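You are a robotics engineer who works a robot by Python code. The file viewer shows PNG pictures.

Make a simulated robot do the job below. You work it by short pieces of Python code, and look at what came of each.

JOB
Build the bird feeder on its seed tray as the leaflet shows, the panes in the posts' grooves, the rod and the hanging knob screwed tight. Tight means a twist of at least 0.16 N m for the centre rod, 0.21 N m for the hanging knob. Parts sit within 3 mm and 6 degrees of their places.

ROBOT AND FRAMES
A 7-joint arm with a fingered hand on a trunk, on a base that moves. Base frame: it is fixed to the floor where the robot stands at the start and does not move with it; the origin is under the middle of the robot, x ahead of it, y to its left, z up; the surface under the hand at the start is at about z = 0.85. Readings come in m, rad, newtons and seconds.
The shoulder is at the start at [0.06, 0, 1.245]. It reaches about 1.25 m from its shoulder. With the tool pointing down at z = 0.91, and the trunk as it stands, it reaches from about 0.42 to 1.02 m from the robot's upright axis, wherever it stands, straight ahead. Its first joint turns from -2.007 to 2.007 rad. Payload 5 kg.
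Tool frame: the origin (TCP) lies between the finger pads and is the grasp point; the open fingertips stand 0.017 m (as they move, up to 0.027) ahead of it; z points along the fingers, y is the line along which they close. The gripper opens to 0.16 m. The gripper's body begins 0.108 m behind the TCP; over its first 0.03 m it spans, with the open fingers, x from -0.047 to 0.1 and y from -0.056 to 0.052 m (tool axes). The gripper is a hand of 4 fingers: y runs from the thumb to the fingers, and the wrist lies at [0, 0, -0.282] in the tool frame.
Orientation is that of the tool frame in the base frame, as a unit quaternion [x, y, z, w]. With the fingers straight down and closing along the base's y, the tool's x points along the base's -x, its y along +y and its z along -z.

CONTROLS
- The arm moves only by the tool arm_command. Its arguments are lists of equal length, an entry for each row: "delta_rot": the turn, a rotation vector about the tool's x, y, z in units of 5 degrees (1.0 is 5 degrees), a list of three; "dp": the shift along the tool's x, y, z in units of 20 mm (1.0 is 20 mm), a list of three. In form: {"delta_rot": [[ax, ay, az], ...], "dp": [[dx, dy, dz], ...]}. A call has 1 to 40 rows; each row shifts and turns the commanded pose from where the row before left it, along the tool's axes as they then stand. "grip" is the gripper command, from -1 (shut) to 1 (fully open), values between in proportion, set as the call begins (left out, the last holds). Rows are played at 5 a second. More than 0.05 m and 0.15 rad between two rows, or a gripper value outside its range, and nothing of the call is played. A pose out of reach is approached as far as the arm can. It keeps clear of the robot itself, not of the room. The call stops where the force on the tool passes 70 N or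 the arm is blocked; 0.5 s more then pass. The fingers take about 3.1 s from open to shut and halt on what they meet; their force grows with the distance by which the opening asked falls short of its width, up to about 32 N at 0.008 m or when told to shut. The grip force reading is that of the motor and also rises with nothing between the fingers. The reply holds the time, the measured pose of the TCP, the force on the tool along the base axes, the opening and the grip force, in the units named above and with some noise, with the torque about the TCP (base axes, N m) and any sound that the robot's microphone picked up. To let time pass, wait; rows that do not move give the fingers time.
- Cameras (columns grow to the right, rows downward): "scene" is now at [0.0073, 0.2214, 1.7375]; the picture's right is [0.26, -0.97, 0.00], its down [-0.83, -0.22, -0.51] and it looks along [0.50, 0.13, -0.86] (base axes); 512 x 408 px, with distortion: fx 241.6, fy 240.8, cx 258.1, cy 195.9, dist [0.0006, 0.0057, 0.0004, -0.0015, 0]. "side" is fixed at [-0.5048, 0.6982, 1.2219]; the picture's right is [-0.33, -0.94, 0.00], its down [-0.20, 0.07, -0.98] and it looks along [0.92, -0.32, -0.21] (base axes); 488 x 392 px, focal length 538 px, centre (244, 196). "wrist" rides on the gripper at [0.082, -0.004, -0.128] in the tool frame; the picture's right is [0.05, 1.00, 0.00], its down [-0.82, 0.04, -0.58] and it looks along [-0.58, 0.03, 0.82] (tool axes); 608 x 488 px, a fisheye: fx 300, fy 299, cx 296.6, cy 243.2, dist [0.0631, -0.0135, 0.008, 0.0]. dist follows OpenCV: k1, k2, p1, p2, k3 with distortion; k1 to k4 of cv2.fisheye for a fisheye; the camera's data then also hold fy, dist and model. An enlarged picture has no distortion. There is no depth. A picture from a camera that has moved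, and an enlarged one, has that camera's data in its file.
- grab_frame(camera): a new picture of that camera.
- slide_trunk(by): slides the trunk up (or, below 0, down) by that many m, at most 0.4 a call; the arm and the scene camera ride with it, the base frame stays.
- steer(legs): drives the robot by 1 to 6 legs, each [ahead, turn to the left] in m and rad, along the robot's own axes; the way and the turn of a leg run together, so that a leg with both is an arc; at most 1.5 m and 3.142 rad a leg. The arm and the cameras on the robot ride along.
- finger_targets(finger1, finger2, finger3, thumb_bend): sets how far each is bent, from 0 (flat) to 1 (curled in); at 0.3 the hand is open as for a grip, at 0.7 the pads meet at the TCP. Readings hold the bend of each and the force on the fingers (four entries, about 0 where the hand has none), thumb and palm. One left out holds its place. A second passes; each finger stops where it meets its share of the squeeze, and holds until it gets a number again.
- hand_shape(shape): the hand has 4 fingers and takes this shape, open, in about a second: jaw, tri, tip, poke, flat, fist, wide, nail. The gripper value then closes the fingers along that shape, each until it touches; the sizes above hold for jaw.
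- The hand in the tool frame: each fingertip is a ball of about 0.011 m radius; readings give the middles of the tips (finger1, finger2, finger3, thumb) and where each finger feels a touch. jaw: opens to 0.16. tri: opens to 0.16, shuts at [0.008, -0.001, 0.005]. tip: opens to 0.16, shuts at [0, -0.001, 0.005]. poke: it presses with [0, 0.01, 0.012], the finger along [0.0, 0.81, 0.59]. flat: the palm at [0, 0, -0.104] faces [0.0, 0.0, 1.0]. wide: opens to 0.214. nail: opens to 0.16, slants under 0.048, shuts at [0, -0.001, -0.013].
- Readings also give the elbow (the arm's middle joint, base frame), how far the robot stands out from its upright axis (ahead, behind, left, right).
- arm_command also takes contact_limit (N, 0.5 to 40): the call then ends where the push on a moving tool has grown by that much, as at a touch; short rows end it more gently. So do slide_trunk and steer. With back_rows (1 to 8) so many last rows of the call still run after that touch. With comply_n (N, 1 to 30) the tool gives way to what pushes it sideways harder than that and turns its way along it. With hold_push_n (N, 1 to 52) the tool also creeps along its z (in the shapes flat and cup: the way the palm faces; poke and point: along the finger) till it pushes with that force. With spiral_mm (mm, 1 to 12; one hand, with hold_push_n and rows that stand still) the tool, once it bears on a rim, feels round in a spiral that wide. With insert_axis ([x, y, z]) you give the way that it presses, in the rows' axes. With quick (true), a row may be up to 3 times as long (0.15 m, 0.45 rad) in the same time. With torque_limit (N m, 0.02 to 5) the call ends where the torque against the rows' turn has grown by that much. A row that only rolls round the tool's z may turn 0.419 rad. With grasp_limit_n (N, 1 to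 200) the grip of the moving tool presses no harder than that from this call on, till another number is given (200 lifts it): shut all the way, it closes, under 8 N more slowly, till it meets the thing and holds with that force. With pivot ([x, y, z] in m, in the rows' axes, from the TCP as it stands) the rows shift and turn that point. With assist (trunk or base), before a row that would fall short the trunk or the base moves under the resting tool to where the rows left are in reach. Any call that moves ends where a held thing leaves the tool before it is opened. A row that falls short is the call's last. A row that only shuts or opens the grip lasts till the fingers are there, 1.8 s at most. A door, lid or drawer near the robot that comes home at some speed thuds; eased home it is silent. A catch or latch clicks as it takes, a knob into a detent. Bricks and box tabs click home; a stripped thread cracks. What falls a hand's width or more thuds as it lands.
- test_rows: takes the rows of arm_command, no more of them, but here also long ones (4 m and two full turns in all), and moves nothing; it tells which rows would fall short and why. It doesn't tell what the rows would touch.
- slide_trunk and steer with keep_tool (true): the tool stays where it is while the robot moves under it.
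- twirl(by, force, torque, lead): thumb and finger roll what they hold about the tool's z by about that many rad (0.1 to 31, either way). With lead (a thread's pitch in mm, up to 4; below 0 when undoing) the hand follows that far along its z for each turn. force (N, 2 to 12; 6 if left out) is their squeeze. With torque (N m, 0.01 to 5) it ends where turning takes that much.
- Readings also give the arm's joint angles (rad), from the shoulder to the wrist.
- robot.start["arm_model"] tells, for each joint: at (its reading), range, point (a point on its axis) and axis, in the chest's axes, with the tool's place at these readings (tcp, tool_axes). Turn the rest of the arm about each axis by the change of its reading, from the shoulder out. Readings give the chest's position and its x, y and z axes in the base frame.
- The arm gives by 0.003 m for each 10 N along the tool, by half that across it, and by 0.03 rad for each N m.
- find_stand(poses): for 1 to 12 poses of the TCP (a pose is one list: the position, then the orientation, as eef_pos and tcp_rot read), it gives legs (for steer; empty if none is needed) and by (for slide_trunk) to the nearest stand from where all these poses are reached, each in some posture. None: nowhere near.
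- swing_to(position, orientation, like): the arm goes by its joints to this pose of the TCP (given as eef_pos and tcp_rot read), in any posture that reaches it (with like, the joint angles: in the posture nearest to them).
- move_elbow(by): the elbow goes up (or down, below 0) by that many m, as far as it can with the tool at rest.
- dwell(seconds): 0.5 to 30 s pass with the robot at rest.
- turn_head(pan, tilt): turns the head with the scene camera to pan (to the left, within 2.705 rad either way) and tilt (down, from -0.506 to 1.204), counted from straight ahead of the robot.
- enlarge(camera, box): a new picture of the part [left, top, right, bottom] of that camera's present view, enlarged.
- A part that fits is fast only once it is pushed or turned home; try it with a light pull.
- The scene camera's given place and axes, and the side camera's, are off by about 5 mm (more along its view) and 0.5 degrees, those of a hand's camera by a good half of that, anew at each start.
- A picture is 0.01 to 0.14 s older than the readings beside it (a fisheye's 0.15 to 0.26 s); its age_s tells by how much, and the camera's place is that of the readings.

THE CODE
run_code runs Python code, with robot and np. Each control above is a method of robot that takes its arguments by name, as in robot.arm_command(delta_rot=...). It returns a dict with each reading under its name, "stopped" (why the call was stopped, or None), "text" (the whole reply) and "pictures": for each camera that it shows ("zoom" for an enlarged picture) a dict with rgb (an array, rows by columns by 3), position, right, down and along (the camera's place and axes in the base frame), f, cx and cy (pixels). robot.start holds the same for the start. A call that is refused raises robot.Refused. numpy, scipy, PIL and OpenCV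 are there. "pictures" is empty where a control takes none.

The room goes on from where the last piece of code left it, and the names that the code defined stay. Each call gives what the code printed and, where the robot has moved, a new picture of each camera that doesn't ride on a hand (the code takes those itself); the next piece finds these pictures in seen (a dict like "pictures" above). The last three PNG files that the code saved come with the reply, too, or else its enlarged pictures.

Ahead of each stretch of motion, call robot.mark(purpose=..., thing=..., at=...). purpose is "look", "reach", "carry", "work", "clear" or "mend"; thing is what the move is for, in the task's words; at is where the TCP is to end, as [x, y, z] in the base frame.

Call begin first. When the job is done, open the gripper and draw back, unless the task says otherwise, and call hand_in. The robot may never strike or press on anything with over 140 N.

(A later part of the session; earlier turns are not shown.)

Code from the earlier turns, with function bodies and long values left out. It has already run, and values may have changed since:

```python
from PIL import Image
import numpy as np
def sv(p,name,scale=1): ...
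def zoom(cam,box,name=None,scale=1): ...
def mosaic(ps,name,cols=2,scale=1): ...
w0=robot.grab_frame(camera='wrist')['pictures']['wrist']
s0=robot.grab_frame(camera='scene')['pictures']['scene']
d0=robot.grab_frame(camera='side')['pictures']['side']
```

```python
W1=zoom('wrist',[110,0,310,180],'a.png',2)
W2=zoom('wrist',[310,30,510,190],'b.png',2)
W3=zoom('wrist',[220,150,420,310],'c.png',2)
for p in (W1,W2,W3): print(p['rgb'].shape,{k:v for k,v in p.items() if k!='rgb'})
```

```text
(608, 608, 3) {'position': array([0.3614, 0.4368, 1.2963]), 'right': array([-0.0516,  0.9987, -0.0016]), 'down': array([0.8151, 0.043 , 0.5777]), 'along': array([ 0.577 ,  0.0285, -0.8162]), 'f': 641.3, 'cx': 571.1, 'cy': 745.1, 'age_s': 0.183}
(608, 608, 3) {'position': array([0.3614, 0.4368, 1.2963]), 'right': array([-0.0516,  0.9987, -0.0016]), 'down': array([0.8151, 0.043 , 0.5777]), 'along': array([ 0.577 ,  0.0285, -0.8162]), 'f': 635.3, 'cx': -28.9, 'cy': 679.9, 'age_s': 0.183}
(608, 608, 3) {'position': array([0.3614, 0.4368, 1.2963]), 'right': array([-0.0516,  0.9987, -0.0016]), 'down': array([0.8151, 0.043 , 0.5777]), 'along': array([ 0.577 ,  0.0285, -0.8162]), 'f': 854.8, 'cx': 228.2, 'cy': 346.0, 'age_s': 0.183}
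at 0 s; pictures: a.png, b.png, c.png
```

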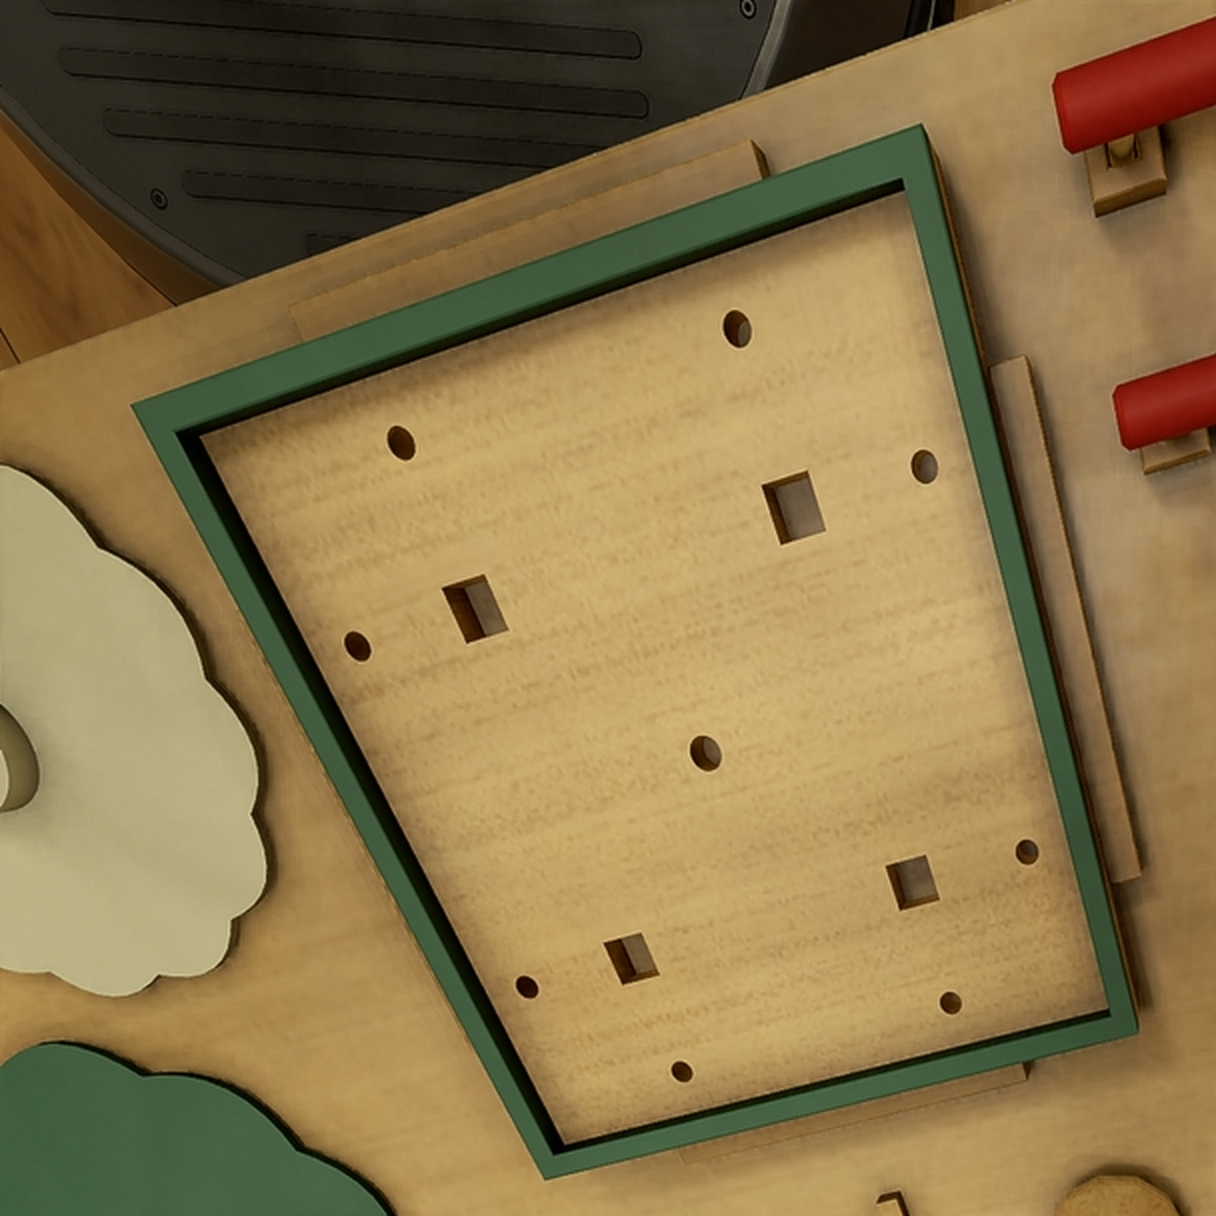

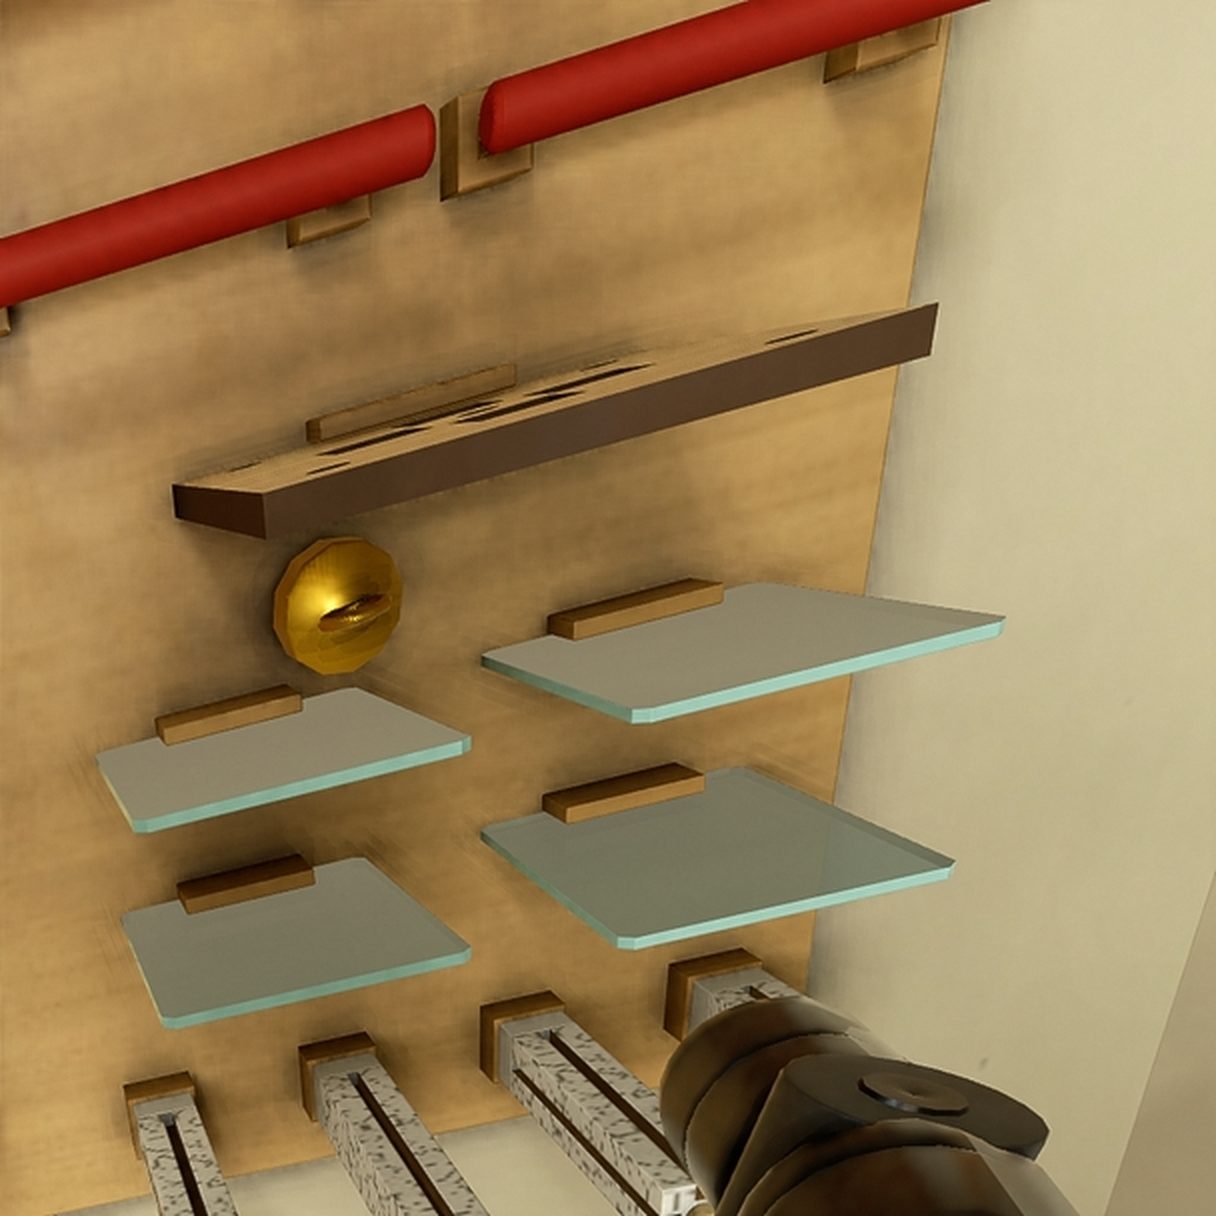

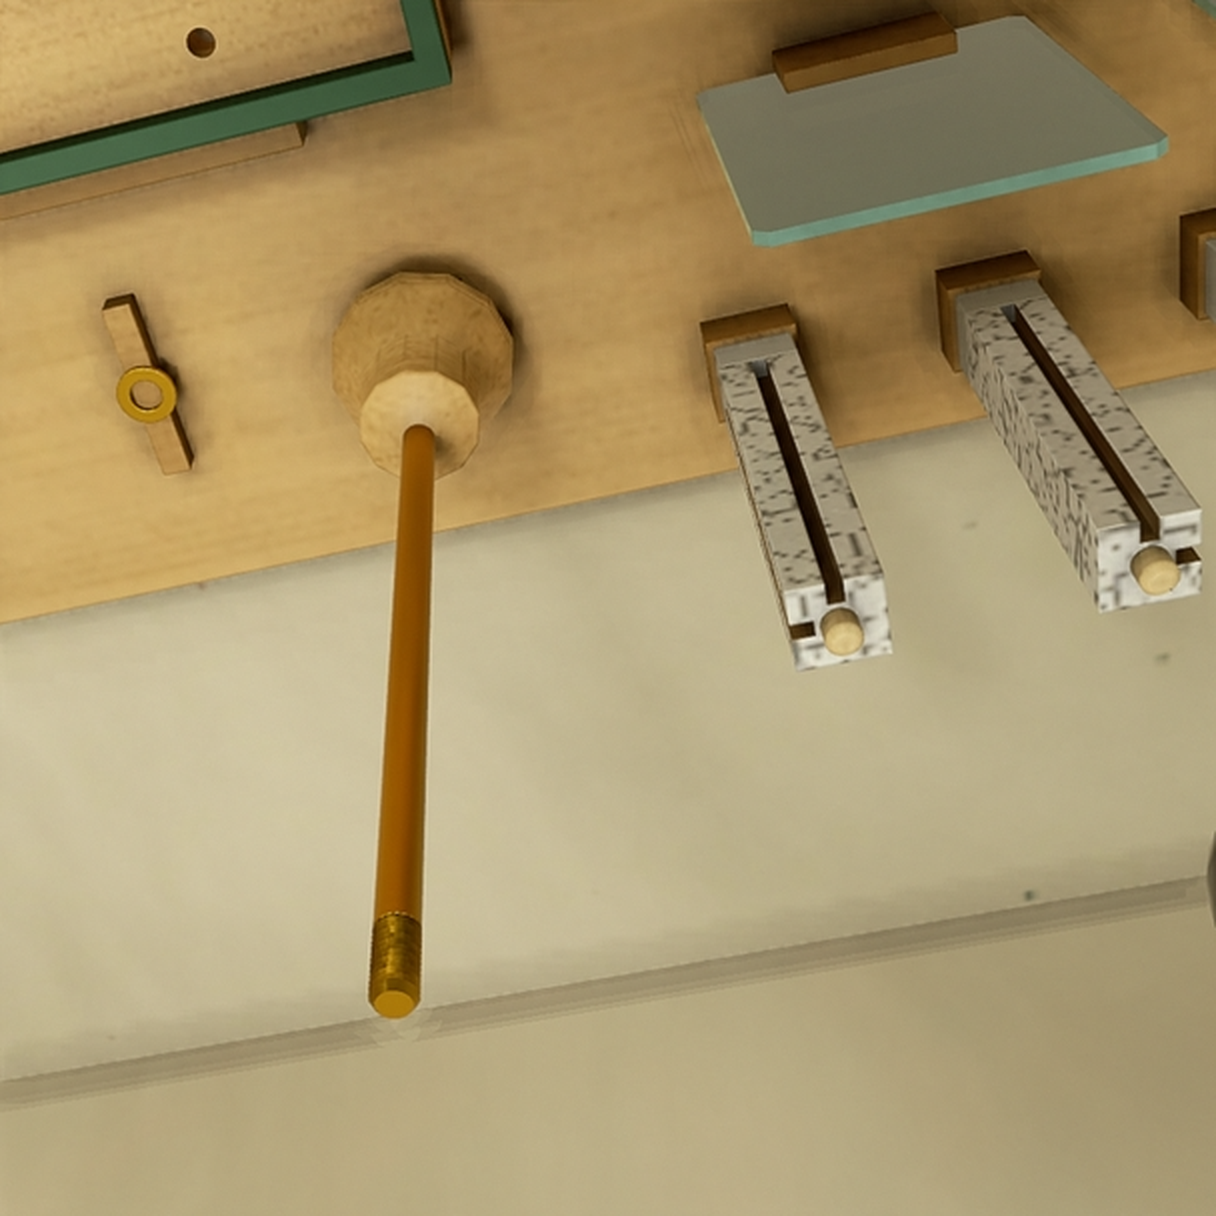

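```python
import cv2
from scipy.spatial.transform import Rotation as Rot
from scipy.optimize import least_squares
from PIL import ImageDraw
np.set_printoptions(precision=4,suppress=True,linewidth=160)
def camR(p):
    M=np.array([p['right'],p['down'],p['along']]).T
    U,_,Vt=np.linalg.svd(M); return U@Vt
def ray(p,u,v):
    d=camR(p)@np.array([(u-p['cx'])/p['f'],(v-p['cy'])/p.get('fy',p['f']),1.]); return np.array(p['position']),d/np.linalg.norm(d)
def proj(p,X):
    X=np.atleast_2d(X); c=(X-p['position'])@camR(p)
    x=c[:,0]/c[:,2]; y=c[:,1]/c[:,2]
    m=p.get('model')
    if m=='fisheye':
        r=np.hypot(c[:,0],c[:,1]); th=np.arctan2(r,c[:,2]); k=p['dist']
        td=th*(1+k[0]*th**2+k[1]*th**4+k[2]*th**6+k[3]*th**8); x=c[:,0]/r*td; y=c[:,1]/r*td
    elif m=='radial':
        k1,k2,p1,p2,k3=p['dist']; r2=x*x+y*y; s=1+k1*r2+k2*r2**2+k3*r2**3
        x,y=x*s+2*p1*x*y+p2*(r2+2*x*x),y*s+p1*(r2+2*y*y)+2*p2*x*y
    return np.c_[p['cx']+p['f']*x,p['cy']+p.get('fy',p['f'])*y]
def tri(obs):
    A=np.zeros((3,3));b=np.zeros(3);rs=[ray(*o) for o in obs]
    for o,d in rs:
        M=np.eye(3)-np.outer(d,d);A+=M;b+=M@o
    X=np.linalg.solve(A,b)
    return X,[round(1000*np.linalg.norm(np.cross(X-o,d)),1) for o,d in rs]
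def onz(p,u,v,z):
    o,d=ray(p,u,v); return o+d*(z-o[2])/d[2]
S_tray=zoom('scene',[230,190,300,246]); D_tray=zoom('side',[225,232,335,290],'a.png',3)
S_post=zoom('scene',[165,152,235,208]); S_rod=zoom('scene',[220,140,290,196]); S_per=zoom('scene',[158,198,238,262])
print(D_tray['rgb'].shape)
print(tri([(S_tray,(1155-768)/1.5,(927-615)/1.5),(W1,706/2,753/2)]))
print(tri([(S_tray,(1027-768)/1.5,(817-615)/1.5),(W1,912/2,882/2)]))
print(tri([(S_tray,(1290-768)/1.5,(1042-615)/1.5),(W1,475/2,608/2)]))
print(tri([(S_post,634/1.5,90/1.5),(W3,843/2,636/2)]))
print(tri([(S_rod,(1249-768)/1.5,487/1.5),(W3,147/2,394/2)]))
```

```text
(392, 488, 3)
(array([0.4139, 0.305 , 0.8627]), [np.float64(6.6), np.float64(6.6)])
(array([0.4464, 0.3631, 0.8609]), [np.float64(7.2), np.float64(7.2)])
(array([0.3813, 0.2471, 0.8655]), [np.float64(6.3), np.float64(6.3)])
(array([0.61  , 0.5454, 0.92  ]), [np.float64(7.8), np.float64(7.8)])
(array([0.5928, 0.3529, 0.8296]), [np.float64(5.2), np.float64(5.2)])
at 0 s; pictures: a.png
```

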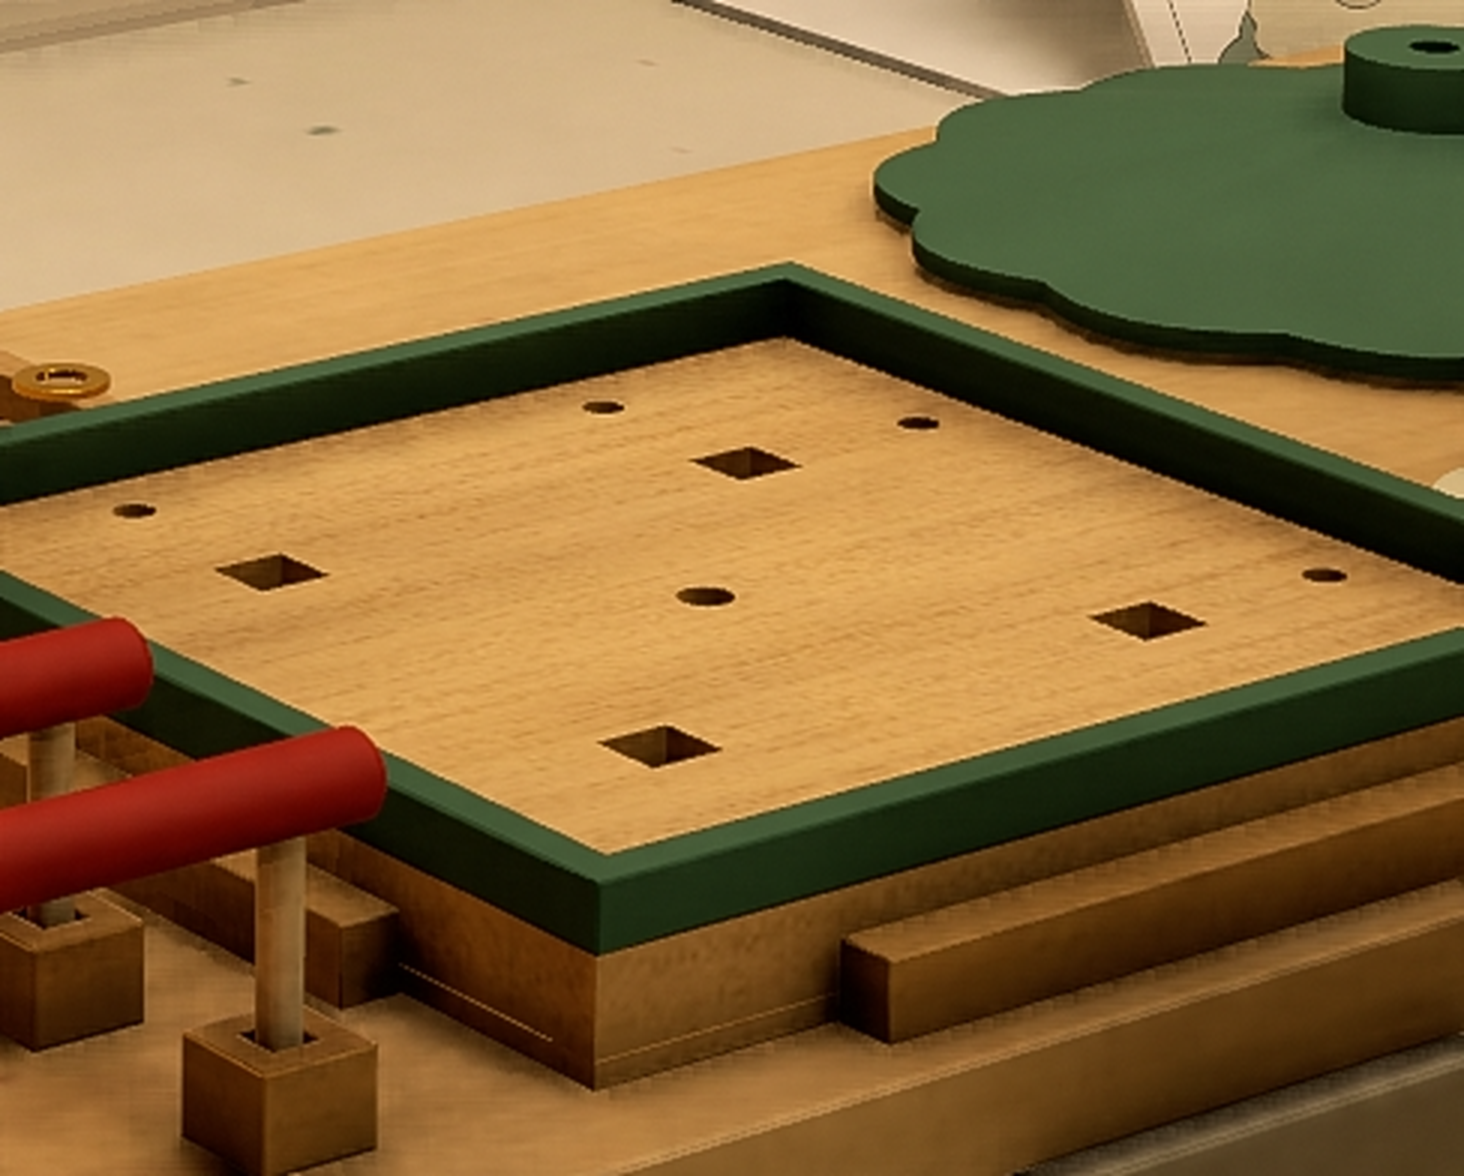

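```python
S_roof1=zoom('scene',[295,165,375,229]);S_roof2=zoom('scene',[295,200,375,264])
D_roof1=zoom('side',[280,195,380,275]);D_roof2=zoom('side',[340,215,440,295])
D_p1=zoom('side',[45,185,135,257]);D_p2=zoom('side',[110,185,200,257]);D_p3=zoom('side',[50,240,150,320]);D_rod=zoom('side',[170,200,260,272])
D_rodtop=zoom('side',[160,115,240,179]); D_per1=zoom('side',[90,275,190,355]); D_per2=zoom('side',[165,250,265,330]); D_ceil=zoom('side',[110,215,210,295])
mosaic([D_rodtop,D_per1,D_per2,D_ceil],'a.png',scale=1.5)
W4=zoom('wrist',[0,50,130,180]);W5=zoom('wrist',[40,145,170,275]);W6=zoom('wrist',[340,45,420,125]);W7=zoom('wrist',[0,255,110,400])
mosaic([W4,W5,W6,W7],'b.png',scale=1.25)
```

```text
at 0 s; pictures: a.png, b.png
```

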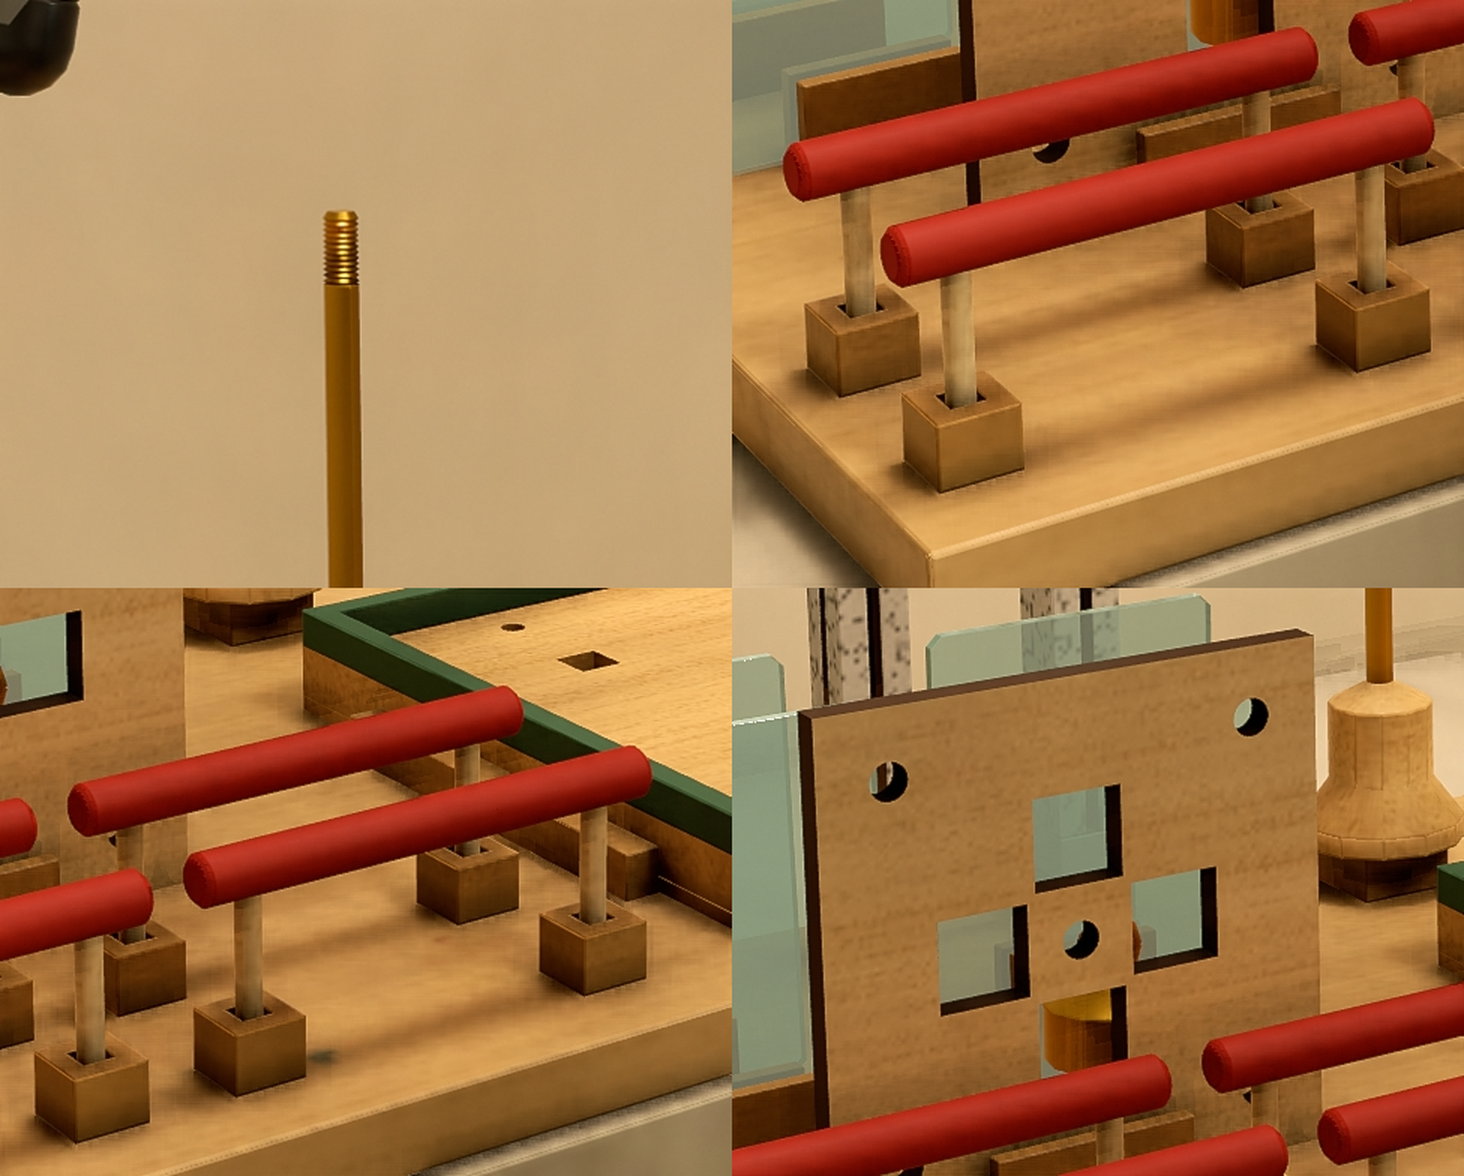

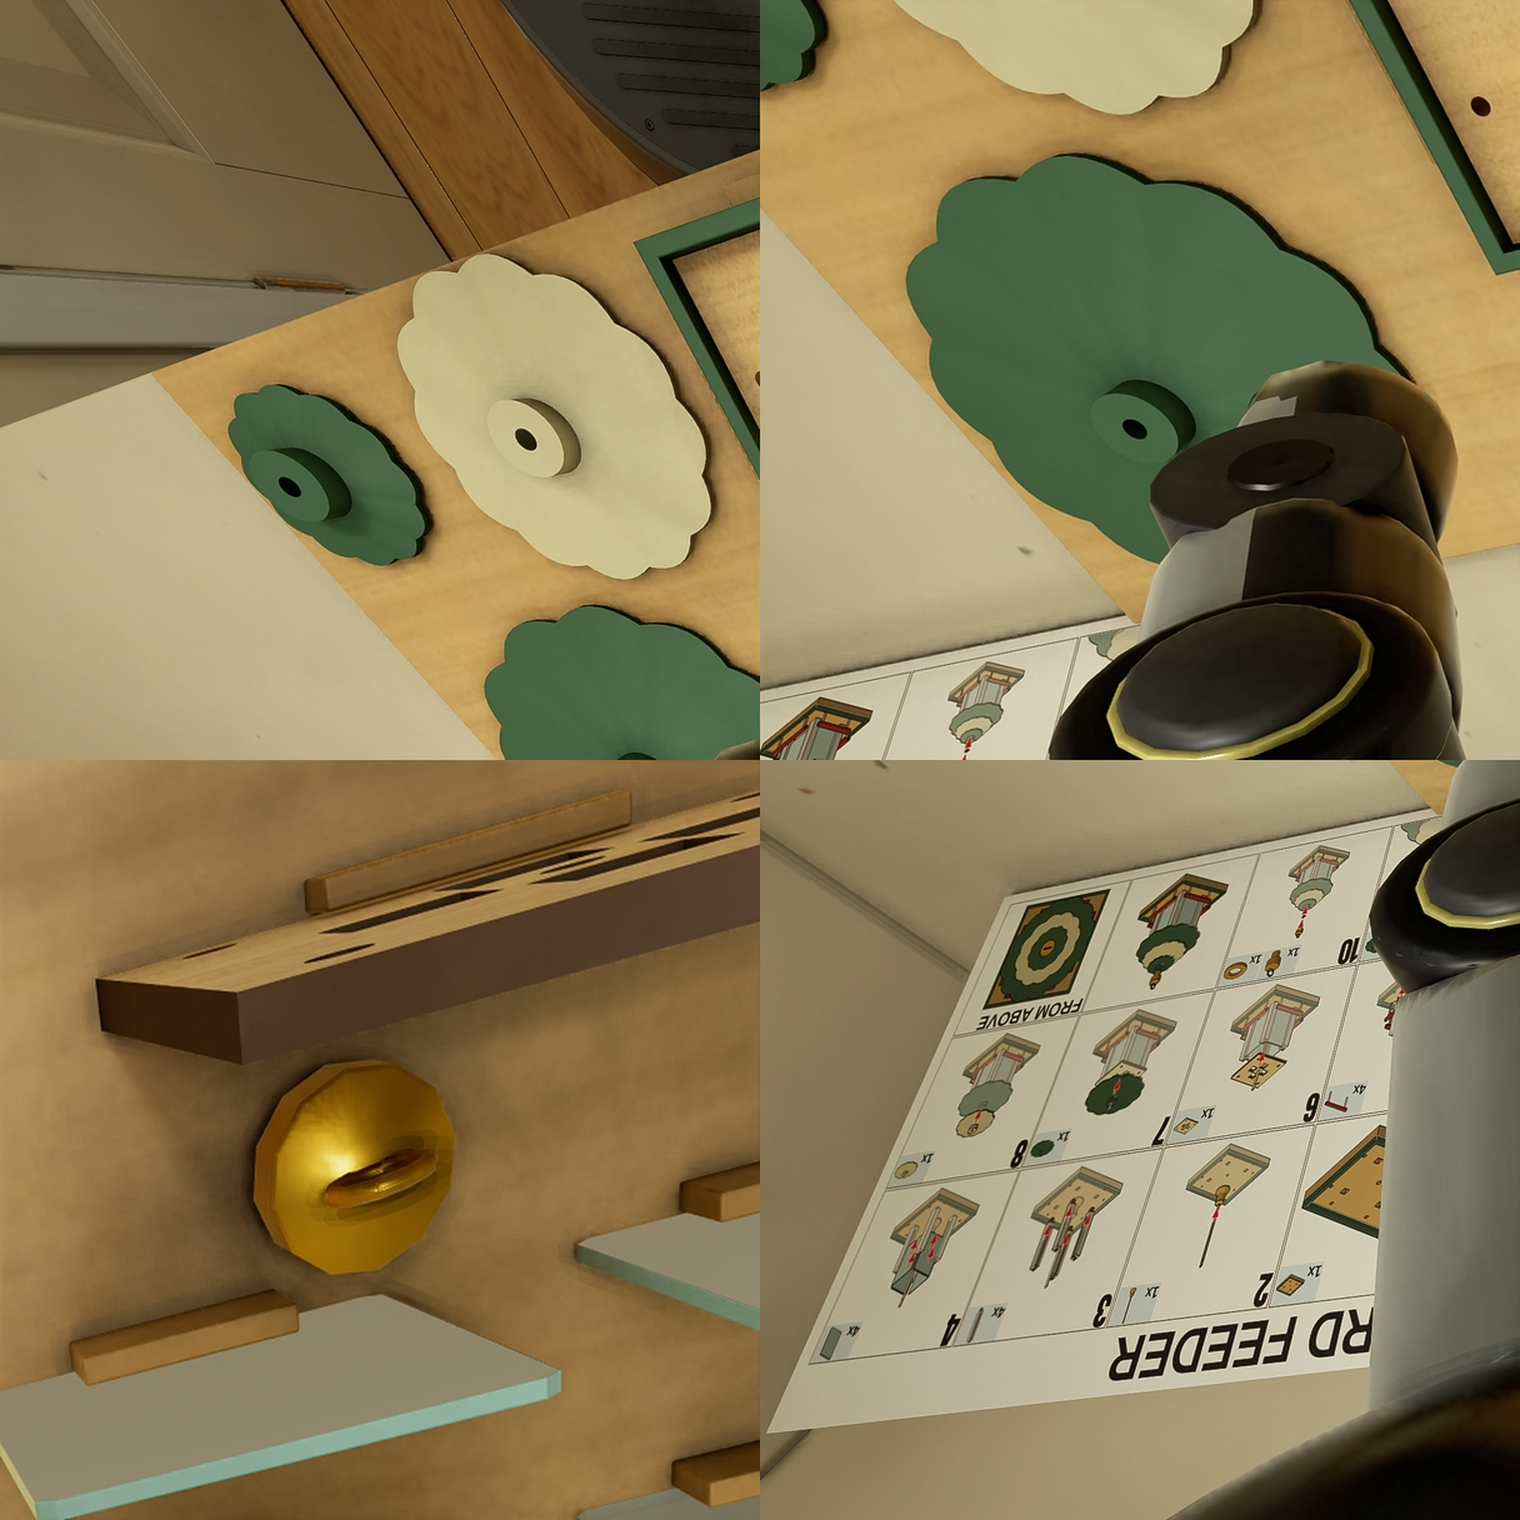

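```python
for n,v in list(globals().items()):
    if isinstance(v,dict) and 'rgb' in v:
        v['cam']={'S':'scene','D':'side','W':'wrist','w':'wrist','s':'scene','d':'side'}.get(n[0],None) if v.get('cam') is None else v['cam']
        v['st']=0
OBS=[]
def add(p,s,ox,oy,sig=0.6,**kw):
    for k,(u,v) in kw.items(): OBS.append((k,p,(u-ox)/s,(v-oy)/s,sig))
add(S_tray,1.5,768,615,C=(1155,927),qFL=(1027,817),qFR=(1274,812),qNL=(1029,1048),qNR=(1290,1042),hFl=(1026,733),hFr=(1269,728),hLf=(931,819),hLn=(928,1050),hRf=(1370,810),hRn=(1390,1040),hNl=(1031,1143),hNr=(1296,1138),rFL=(877,677),rFR=(1415,666),rNL=(866,1195),rNR=(1466,1182))
add(W1,2,0,0,C=(706,753),qFL=(912,882),qFR=(632,958),qNL=(794,507),qNR=(475,608),hFl=(950,1002),hFr=(682,1071),hLf=(1027,852),hLn=(924,466),hRf=(527,987),hRn=(357,646),hNl=(737,329),hNr=(401,442),rFL=(1137,1033),rFR=(547,1178),rNL=(921,124),rNR=(131,405))
add(D_tray,3,0,0,C=(706,596),qFL=(272,572),qFR=(746,463),qNL=(660,746),qNR=(1148,621),hFl=(134,511),hFr=(604,407),hRf=(918,423),hRn=(1325,575),rFR=(791,261),rNL=(601,881))
add(D_rod,1.5,732,588,sig=1,rFL=(1028,1019),washer=(1217,958)); add(D_roof1,1.5,0,615,rNR=(533,1099),big=(385,801),mid=(639,978))
add(D_rodtop,1.5,0,0,sig=1,rodtop=(340,212)); add(W3,2,0,0,rodtop=(394,1003),washer=(147,394),hFl=(201,42)); add(W3,2,0,0,sig=1.5,P4=(844,637),P3=(1159,573))
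add(S_post,1.5,0,0,sig=1.5,P1=(107,99),P2=(283,96),P3=(457,93),P4=(633,89))
add(D_p1,1.5,0,0,sig=1.5,P1=(137,151),P2=(408,117),P3=(661,85)); add(D_p2,1.5,732,0,sig=1.5,P4=(1100,56))
add(S_per,1.5,0,615,sig=1,cFL=(187,676),cFR=(525,669),cBL=(184,659),cBR=(523,653),bNL=(53,1136))
add(D_ceil,1.5,732,588,sig=1,cFL=(812,716),cFR=(1312,634),cBL=(798,711)); add(W2,2,0,0,cFL=(938,303),cBL=(931,354),cFR=(265,493),cBR=(266,538))
add(S_roof1,1.5,0,0,big=(339,222)); add(W5,1.25,760,0,big=(1135,428)); add(S_roof2,1.5,768,0,mid=(994,267),small=(1337,289)); add(S_roof2,1.5,768,0,sig=1.5,bNR=(1476,456))
add(D_roof2,1.5,768,615,mid=(968,832),small=(1297,778)); add(W4,1.25,0,0,mid=(526,439),small=(290,487)); add(W4,1.25,0,0,sig=1.5,bNR=(151,373))
add(S_rod,1.5,768,0,washer=(1249,487)); add(D_per1,1.5,732,0,sig=1.5,bNL=(931,556))
def traypts(t):
    cx,cy,cz,yaw,h,po,pl,rh,rz=t
    A=np.array([np.cos(yaw),np.sin(yaw),0]);B=np.array([-np.sin(yaw),np.cos(yaw),0]);C=np.array([cx,cy,cz])
    L={'C':(0,0,0),'qFL':(h,h,0),'qFR':(h,-h,0),'qNL':(-h,h,0),'qNR':(-h,-h,0),'hFl':(po,pl,0),'hFr':(po,-pl,0),'hNl':(-po,pl,0),'hNr':(-po,-pl,0),'hLf':(pl,po,0),'hLn':(-pl,po,0),'hRf':(pl,-po,0),'hRn':(-pl,-po,0),'rFL':(rh,rh,rz),'rFR':(rh,-rh,rz),'rNL':(-rh,rh,rz),'rNR':(-rh,-rh,rz)}
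    return {k:C+a*A+b*B+np.array([0,0,z]) for k,(a,b,z) in L.items()}
CAL={c:np.zeros(6) for c in ('scene','side','wrist')}; STC={}
def corr(p,cal=None,stc=None):
    cal=CAL if cal is None else cal; stc=STC if stc is None else stc
    if p.get('corr'): return p
    c=cal[p['cam']]; R=camR(p); pos=p['position']+R@c[:3]; R2=R@Rot.from_rotvec(c[3:]).as_matrix()
    s=stc.get((p['cam'],p['st']))
    if s is not None: pos=pos+s[:3]; R2=Rot.from_rotvec(s[3:]).as_matrix()@R2
    q=dict(p); q.update(position=pos,right=R2[:,0],down=R2[:,1],along=R2[:,2],corr=True); return q
TR=np.array([0.414,0.305,0.865,0.274,0.047,0.083,0.047,0.1,0.012]); PTS={}
def BA(verbose=True,stsig=(0.0003,0.001),extra=None):
    global TR,PTS,CAL,STC
    tn=set(traypts(TR)); free=sorted({o[0] for o in OBS}-tn)
    x0=[]
    for k in free:
        x0.append(PTS[k] if k in PTS else tri([(corr(o[1]),o[2],o[3]) for o in OBS if o[0]==k])[0])
    sts=sorted({(o[1]['cam'],o[1]['st']) for o in OBS if o[1]['cam']!='side'})
    x0=np.r_[TR,CAL['scene'],CAL['side'],CAL['wrist'],np.ravel(x0),np.zeros(6*len(sts))]
    pics={id(o[1]):o[1] for o in OBS}; grp={i:[o for o in OBS if id(o[1])==i] for i in pics}
    def un(x):
        P=traypts(x[:9]); P.update({k:x[27+3*i:30+3*i] for i,k in enumerate(free)}); n=27+3*len(free)
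        return P,{'scene':x[9:15],'side':x[15:21],'wrist':x[21:27]},{s:x[n+6*i:n+6*i+6] for i,s in enumerate(sts)}
    def res(x):
        P,cal,stc=un(x); r=[]
        for i,p in pics.items():
            g=grp[i]; uv=proj(corr(p,cal,stc),np.array([P[o[0]] for o in g]))
            r.append(((uv-np.array([o[2:4] for o in g]))/np.array([o[4] for o in g])[:,None]).ravel())
        r+= [cal['scene']/np.r_[.004,.004,.007,[.007]*3],cal['side']/np.r_[.004,.004,.007,[.007]*3],cal['wrist']/np.r_[.002,.002,.004,[.004]*3]]
        for s in sts: r.append(stc[s]/np.r_[[stsig[0]]*3,[stsig[1]]*3])
        if extra: r.append(extra(P))
        return np.concatenate(r)
    s=least_squares(res,x0,x_scale=1e-3,loss='soft_l1',f_scale=2.5)
    PTS,CAL,STC=un(s.x); TR=s.x[:9]
    cov=np.linalg.inv(s.jac.T@s.jac); sd=np.sqrt(np.diag(cov))
    if verbose:
        print('cost',s.cost,'n',len(s.fun)); print('tray',TR,'sd',sd[:9])
        for i,c in enumerate(('scene','side','wrist')): print(c,CAL[c],sd[9+6*i:15+6*i])
        j=0
        for i in pics:
            for o in grp[i]:
                if np.hypot(*s.fun[j:j+2])>2.5: print('outlier',o[0],o[1]['cam'],o[1]['st'],s.fun[j:j+2]*o[4])
                j+=2
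    return free
def toT(X):
    R=Rot.from_euler('z',TR[3]).as_matrix(); return (np.asarray(X)-TR[:3])@R*1000
def fromT(a,b=None,z=None):
    v=np.array(a if b is None else [a,b,z],float); return TR[:3]+v/1000@Rot.from_euler('z',TR[3]).as_matrix().T
free=BA()
for k in free: print(k,PTS[k],toT(PTS[k]).round(1))
```

```text
cost 30.746640402348557 n 206
tray [0.4058 0.3132 0.885  0.2907 0.0451 0.0801 0.0451 0.1    0.0097] sd [0.0027 0.0023 0.0039 0.0029 0.0003 0.0005 0.0003 0.0007 0.0002]
scene [-0.0034 -0.003   0.0018 -0.0027 -0.0124 -0.0058] [0.0026 0.0024 0.0043 0.0023 0.0026 0.0027]
side [-0.0053 -0.     -0.0042  0.0034 -0.0001 -0.0056] [0.0029 0.0029 0.0055 0.0011 0.0028 0.0012]
wrist [-0.0023 -0.0007 -0.0005  0.0003 -0.0004 -0.0023] [0.002  0.0018 0.003  0.002  0.0021 0.0025]
outlier cFR scene 0 [-3.6342  0.8973]
P1 [0.4936 0.7    1.008 ] [195.  345.4 122.9]
P2 [0.5112 0.6406 1.008 ] [194.8 283.5 123. ]
P3 [0.5282 0.581  1.0082] [194.  221.5 123.2]
P4 [0.5463 0.5218 1.0082] [194.4 159.6 123.2]
bNL [0.1817 0.643  0.8664] [-120.2  380.2  -18.6]
bNR [ 0.4003 -0.0856  0.8669] [-119.6 -380.5  -18.2]
big [0.6015 0.0894 0.9014] [ 123.3 -270.5   16.4]
cBL [0.3343 0.6184 0.9909] [ 18.9 312.9 105.9]
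cBR [0.3699 0.4992 0.9909] [ 18.9 188.5 105.9]
cFL [0.3272 0.6157 0.9914] [ 11.3 312.4 106.4]
cFR [0.3625 0.4974 0.9913] [ 11.3 188.8 106.3]
mid [0.4152 0.1099 0.8973] [ -49.3 -197.5   12.2]
rodtop [0.548  0.4343 1.113 ] [170.9  75.3 228. ]
small [ 0.4433 -0.0212  0.8932] [ -59.9 -331.1    8.2]
washer [0.5643 0.3607 0.876 ] [165.4   0.   -9.1]
at 0 s; pictures: none, as the robot has not moved
```

```python
def T3(*obs):
    X,e=tri([(corr(p),(u-ox)/s,(v-oy)/s) for (p,s,ox,oy),u,v in obs]); return toT(X).round(1),[float(k) for k in e]
def onplane(pp,u,v,axis,val):
    p,s,ox,oy=pp; o,d=ray(corr(p),(u-ox)/s,(v-oy)/s); o2=toT(o); d2=toT(o+d)-o2
    return (o2+d2*(val-o2[axis])/d2[axis]).round(1)
sP=(S_post,1.5,0,0);sR=(S_rod,1.5,768,0);sE=(S_per,1.5,0,615);sT=(S_tray,1.5,768,615)
w1=(W1,2,0,0);w2=(W2,2,0,0);w3=(W3,2,0,0);w6=(W6,1.25,0,760)
d1=(D_p1,1.5,0,0);d2=(D_p2,1.5,732,0);d3=(D_p3,1.5,0,588);dR=(D_rod,1.5,732,588);dT=(D_rodtop,1.5,0,0);dE1=(D_per1,1.5,732,0);dE2=(D_per2,1.5,0,588);dC=(D_ceil,1.5,732,588)
print('pane far-left top L',T3((sP,100,306),(d1,238,367),(w2,949,872)),'R',T3((sP,312,303),(d1,572,318),(w2,636,945)))
print('pane near-left top L',T3((sP,76,436),(d1,327,425),(w2,1000,628)),'R',T3((sP,295,432),(w2,650,716)))
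print('pane far-right top L',T3((sP,427,314),(d2,960,294),(w3,1160,150)),'R',T3((sP,640,311),(d2,1248,251),(w3,770,240)))
print('pane near-right top L',T3((sP,412,437),(w2,464,747)),'R',T3((sP,632,433),(w2,147,826)))
print('pane bottom',onplane(d3,214,954,0,139),onplane(d3,196,942,0,139),onplane(d3,228,383-0,0,139) ,onplane(d1,227,382,0,139),onplane(d1,586,333,0,139))
print('post top corners',[onplane(w3,u,v,2,116) for u,v in ((783,590),(882,573),(891,653),(797,670))],[onplane(w3,u,v,2,116) for u,v in ((1098,530),(1200,510),(1200,592),(1100,611))])
print('post near-left edge top/bottom',T3((sP,81,133),(d1,113,197)),onplane(d3,85,790,0,184.5),onplane(d3,88,834,0,184.5),onplane(d3,90,888,0,182.5),onplane(d3,128,778,0,184.5))
print('rod',[onplane(dR,u,v,0,171) for u,v in ((946,600),(976,600),(963,814),(906,835),(1023,835),(1023,920),(1058,965),(1058,985),(975,1040))],[onplane(dT,u,v,0,171) for u,v in ((324,220),(358,220),(342,285),(327,580),(363,580))])
print('rod neck top',T3((sR,1050,406),(w3,418,436),(dR,963,814)))
print('perch L ends',T3((sE,65,895),(dE1,795,172)),T3((sE,41,1018),(dE1,893,256)),T3((sE,398,888),(dE2,80,810)),T3((sE,384,1011),(dE2,197,880)))
print('perch R ends',T3((sE,366,888),(dE1,1310,53)),T3((sE,352,1011),(dE1,1426,122)),T3((sE,697,881),(dE2,514,710)),T3((sE,692,1004),(dE2,643,770)))
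print('ceil holes',[onplane(dC,u,v,0,11.3) for u,v in ((888,781),(1250,716),(1080,939),(1032,798),(1120,784),(1122,876),(1036,893),(938,921),(1217,867))])
print('knob',onplane(w6,353,1165,2,15),onplane(w6,383,1178,2,30),onplane(w6,255,1180,2,15),onplane(w6,455,1140,2,15))
```

```text
pane far-left top L (array([128.9, 347.5,  89. ]), [0.5, 0.1, 0.5]) R (array([128.9, 273.6,  88.7]), [0.5, 0.5, 0.9])
pane near-left top L (array([ 75.5, 347.4,  89. ]), [0.3, 0.3, 0.4]) R (array([ 74.6, 272.5,  90.9]), [0.5, 0.5])
pane far-right top L (array([122.3, 232.3,  89.3]), [0.6, 0.2, 0.5]) R (array([122.9, 158.5,  88.4]), [0.8, 0.3, 0.7])
pane near-right top L (array([ 71.7, 232.1,  90.5]), [0.0, 0.0]) R (array([ 72.1, 158.2,  89.3]), [0.7, 0.7])
pane bottom [139.  342.  -24.4] [139.  346.2 -20.4] [139.  330.4 116.6] [139.  346.8  83.2] [139.  266.1  81.6]
post top corners [array([185. , 149.3, 116. ]), array([185.6, 169.2, 116. ]), array([205.6, 169.2, 116. ]), array([205.3, 149.7, 116. ])] [array([185.6, 211.7, 116. ]), array([185.6, 231.3, 116. ]), array([205.1, 231.4, 116. ]), array([205.1, 211.6, 116. ])]
post near-left edge top/bottom (array([185. , 354.6, 115.9]), [0.2, 0.2]) [184.5 356.7   7.3] [184.5 356.7  -4.2] [182.5 357.7 -17.6] [184.5 346.    8.2]
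rod [array([171. ,  79. ,  97.9]), array([171. ,  70.2,  96.8]), array([171. ,  74.8,  41.2]), array([171. ,  91.7,  38.3]), array([171. ,  56.8,  32.7]), array([171. ,  57. ,   9.9]), array([171. ,  46.4,  -4.2]), array([171. ,  46.5,  -9.7]), array([171.,  72., -20.])] [array([171. ,  79.2, 226.4]), array([171. ,  70.5, 225.9]), array([171. ,  74.8, 211.8]), array([171. ,  79.7, 146.2]), array([171. ,  70.3, 145.2])]
rod neck top (array([170.2,  75.2,  41.4]), [0.1, 0.2, 0.1])
perch L ends (array([-40.5, 373.4,  28.4]), [0.3, 0.3]) (array([-90.4, 373.5,  28.5]), [0.3, 0.3]) (array([-40.4, 245.1,  28.2]), [0.1, 0.1]) (array([-90.4, 245.1,  28.4]), [0.1, 0.1])
perch R ends (array([-39.9, 257.5,  27.7]), [0.2, 0.2]) (array([-90. , 257.2,  28.2]), [0.0, 0.0]) (array([-40.1, 129.4,  27.8]), [0.3, 0.3]) (array([-90.4, 129.3,  28.1]), [0.4, 0.4])
ceil holes [array([ 11.3, 295.8,  89. ]), array([ 11.3, 205.8,  89.2]), array([ 11.3, 250.7,  43.9]), array([ 11.3, 261.5,  79.1]), array([ 11.3, 239.6,  78.6]), array([ 11.3, 239.7,  56.8]), array([ 11.3, 261.3,  56.9]), array([ 11.3, 285.3,  54.9]), array([ 11.3, 215.2,  54.4])]
knob [ 46.5 223.4  15. ] [ 47.5 224.6  30. ] [ 44.8 206.8  15. ] [ 46.9 240.6  15. ]
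at 0 s; pictures: none, as the robot has not moved
```

```python
def zoom(cam,box,name=None,scale=1):
    p=robot.enlarge(camera=cam,box=[int(round(b)) for b in box])['pictures']['zoom']; p['cam']=cam; p['st']=ST
    if name: sv(p,name,scale)
    return p
ST=0
H1=zoom('side',[135,0,285,130]); 
def overlay(p,lines=(),pts=(),s=3,col=(255,0,255)):
    q=corr(p); im=Image.fromarray(p['rgb']).resize((int(p['rgb'].shape[1]*s),int(p['rgb'].shape[0]*s)),Image.LANCZOS); d=ImageDraw.Draw(im)
    for L in lines:
        uv=proj(q,np.array(L))*s; d.line([tuple(x) for x in uv],fill=col,width=1)
    for X in pts:
        u,v=proj(q,X)[0]*s; d.line([(u-5,v),(u+5,v)],fill=(0,255,255)); d.line([(u,v-5),(u,v+5)],fill=(0,255,255))
    return im
R0=Rot.from_quat(robot.start['tcp_rot']).as_matrix(); p0=np.array(robot.start['eef_pos'])
tl=lambda v:p0+R0@np.array(v)
box=[[tl([x,y,z]) for x,y in ((-.047,-.056),(.047,-.056),(.047,.052),(-.047,.052),(-.047,-.056))] for z in (-.104,-.167)]
overlay(H1,box,[tl(t) for t in robot.start['fingertips']]+[p0]).save('a.png')
H2=zoom('scene',[185,95,275,175]); overlay(H2,box,[tl(t) for t in robot.start['fingertips']]+[p0],s=2.5).save('b.png')
L1=zoom('wrist',[5,272,40,312]); Image.fromarray(L1['rgb']).rotate(180).resize((912,912)).save('c.png')
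print(robot.start['text'])
```

```text
t: 0.0
eef_pos: [0.4423, 0.4402, 1.1682]
tcp_rot: [0.0, 1.0, -0.001, 0.0]
force: [0.6, -0.2, 0.0]
moment: [0.02, 0.0, -0.04]
finger_gap: 0.1602
gripper_force: 0.0
shape: jaw
bend: [0.3, 0.3, 0.3, 0.3]
finger forces: [0.0, 0.0, 0.0, 0.1, 0.1, 0.0]
fingertips: [[0.0303, 0.0898, 0.0069], [-0.0009, 0.0903, 0.0071], [-0.0307, 0.0894, 0.0066], [0.0001, -0.0919, 0.0038]]
joint angles: [-0.387, 0.363, 0.567, 1.932, -0.244, 0.913, -0.494]
elbow: [0.2497, 0.1039, 1.7002]
trunk travel left (down, up): [-0.6, 0.39]
robot x, y, heading: [0.0017, -0.0008, -0.001]
stands out: [0.505, 0.31, 0.542, 0.35]
chest position: [0.0009, 0.0009, 1.2446]
chest axes: [[1.0, 0.0, 0.0], [0.0, 1.0, -0.0002], [0.0, 0.0002, 1.0]]
head pan, tilt: [0.26, 1.031]
at 0 s; pictures: a.png, b.png, c.png
```

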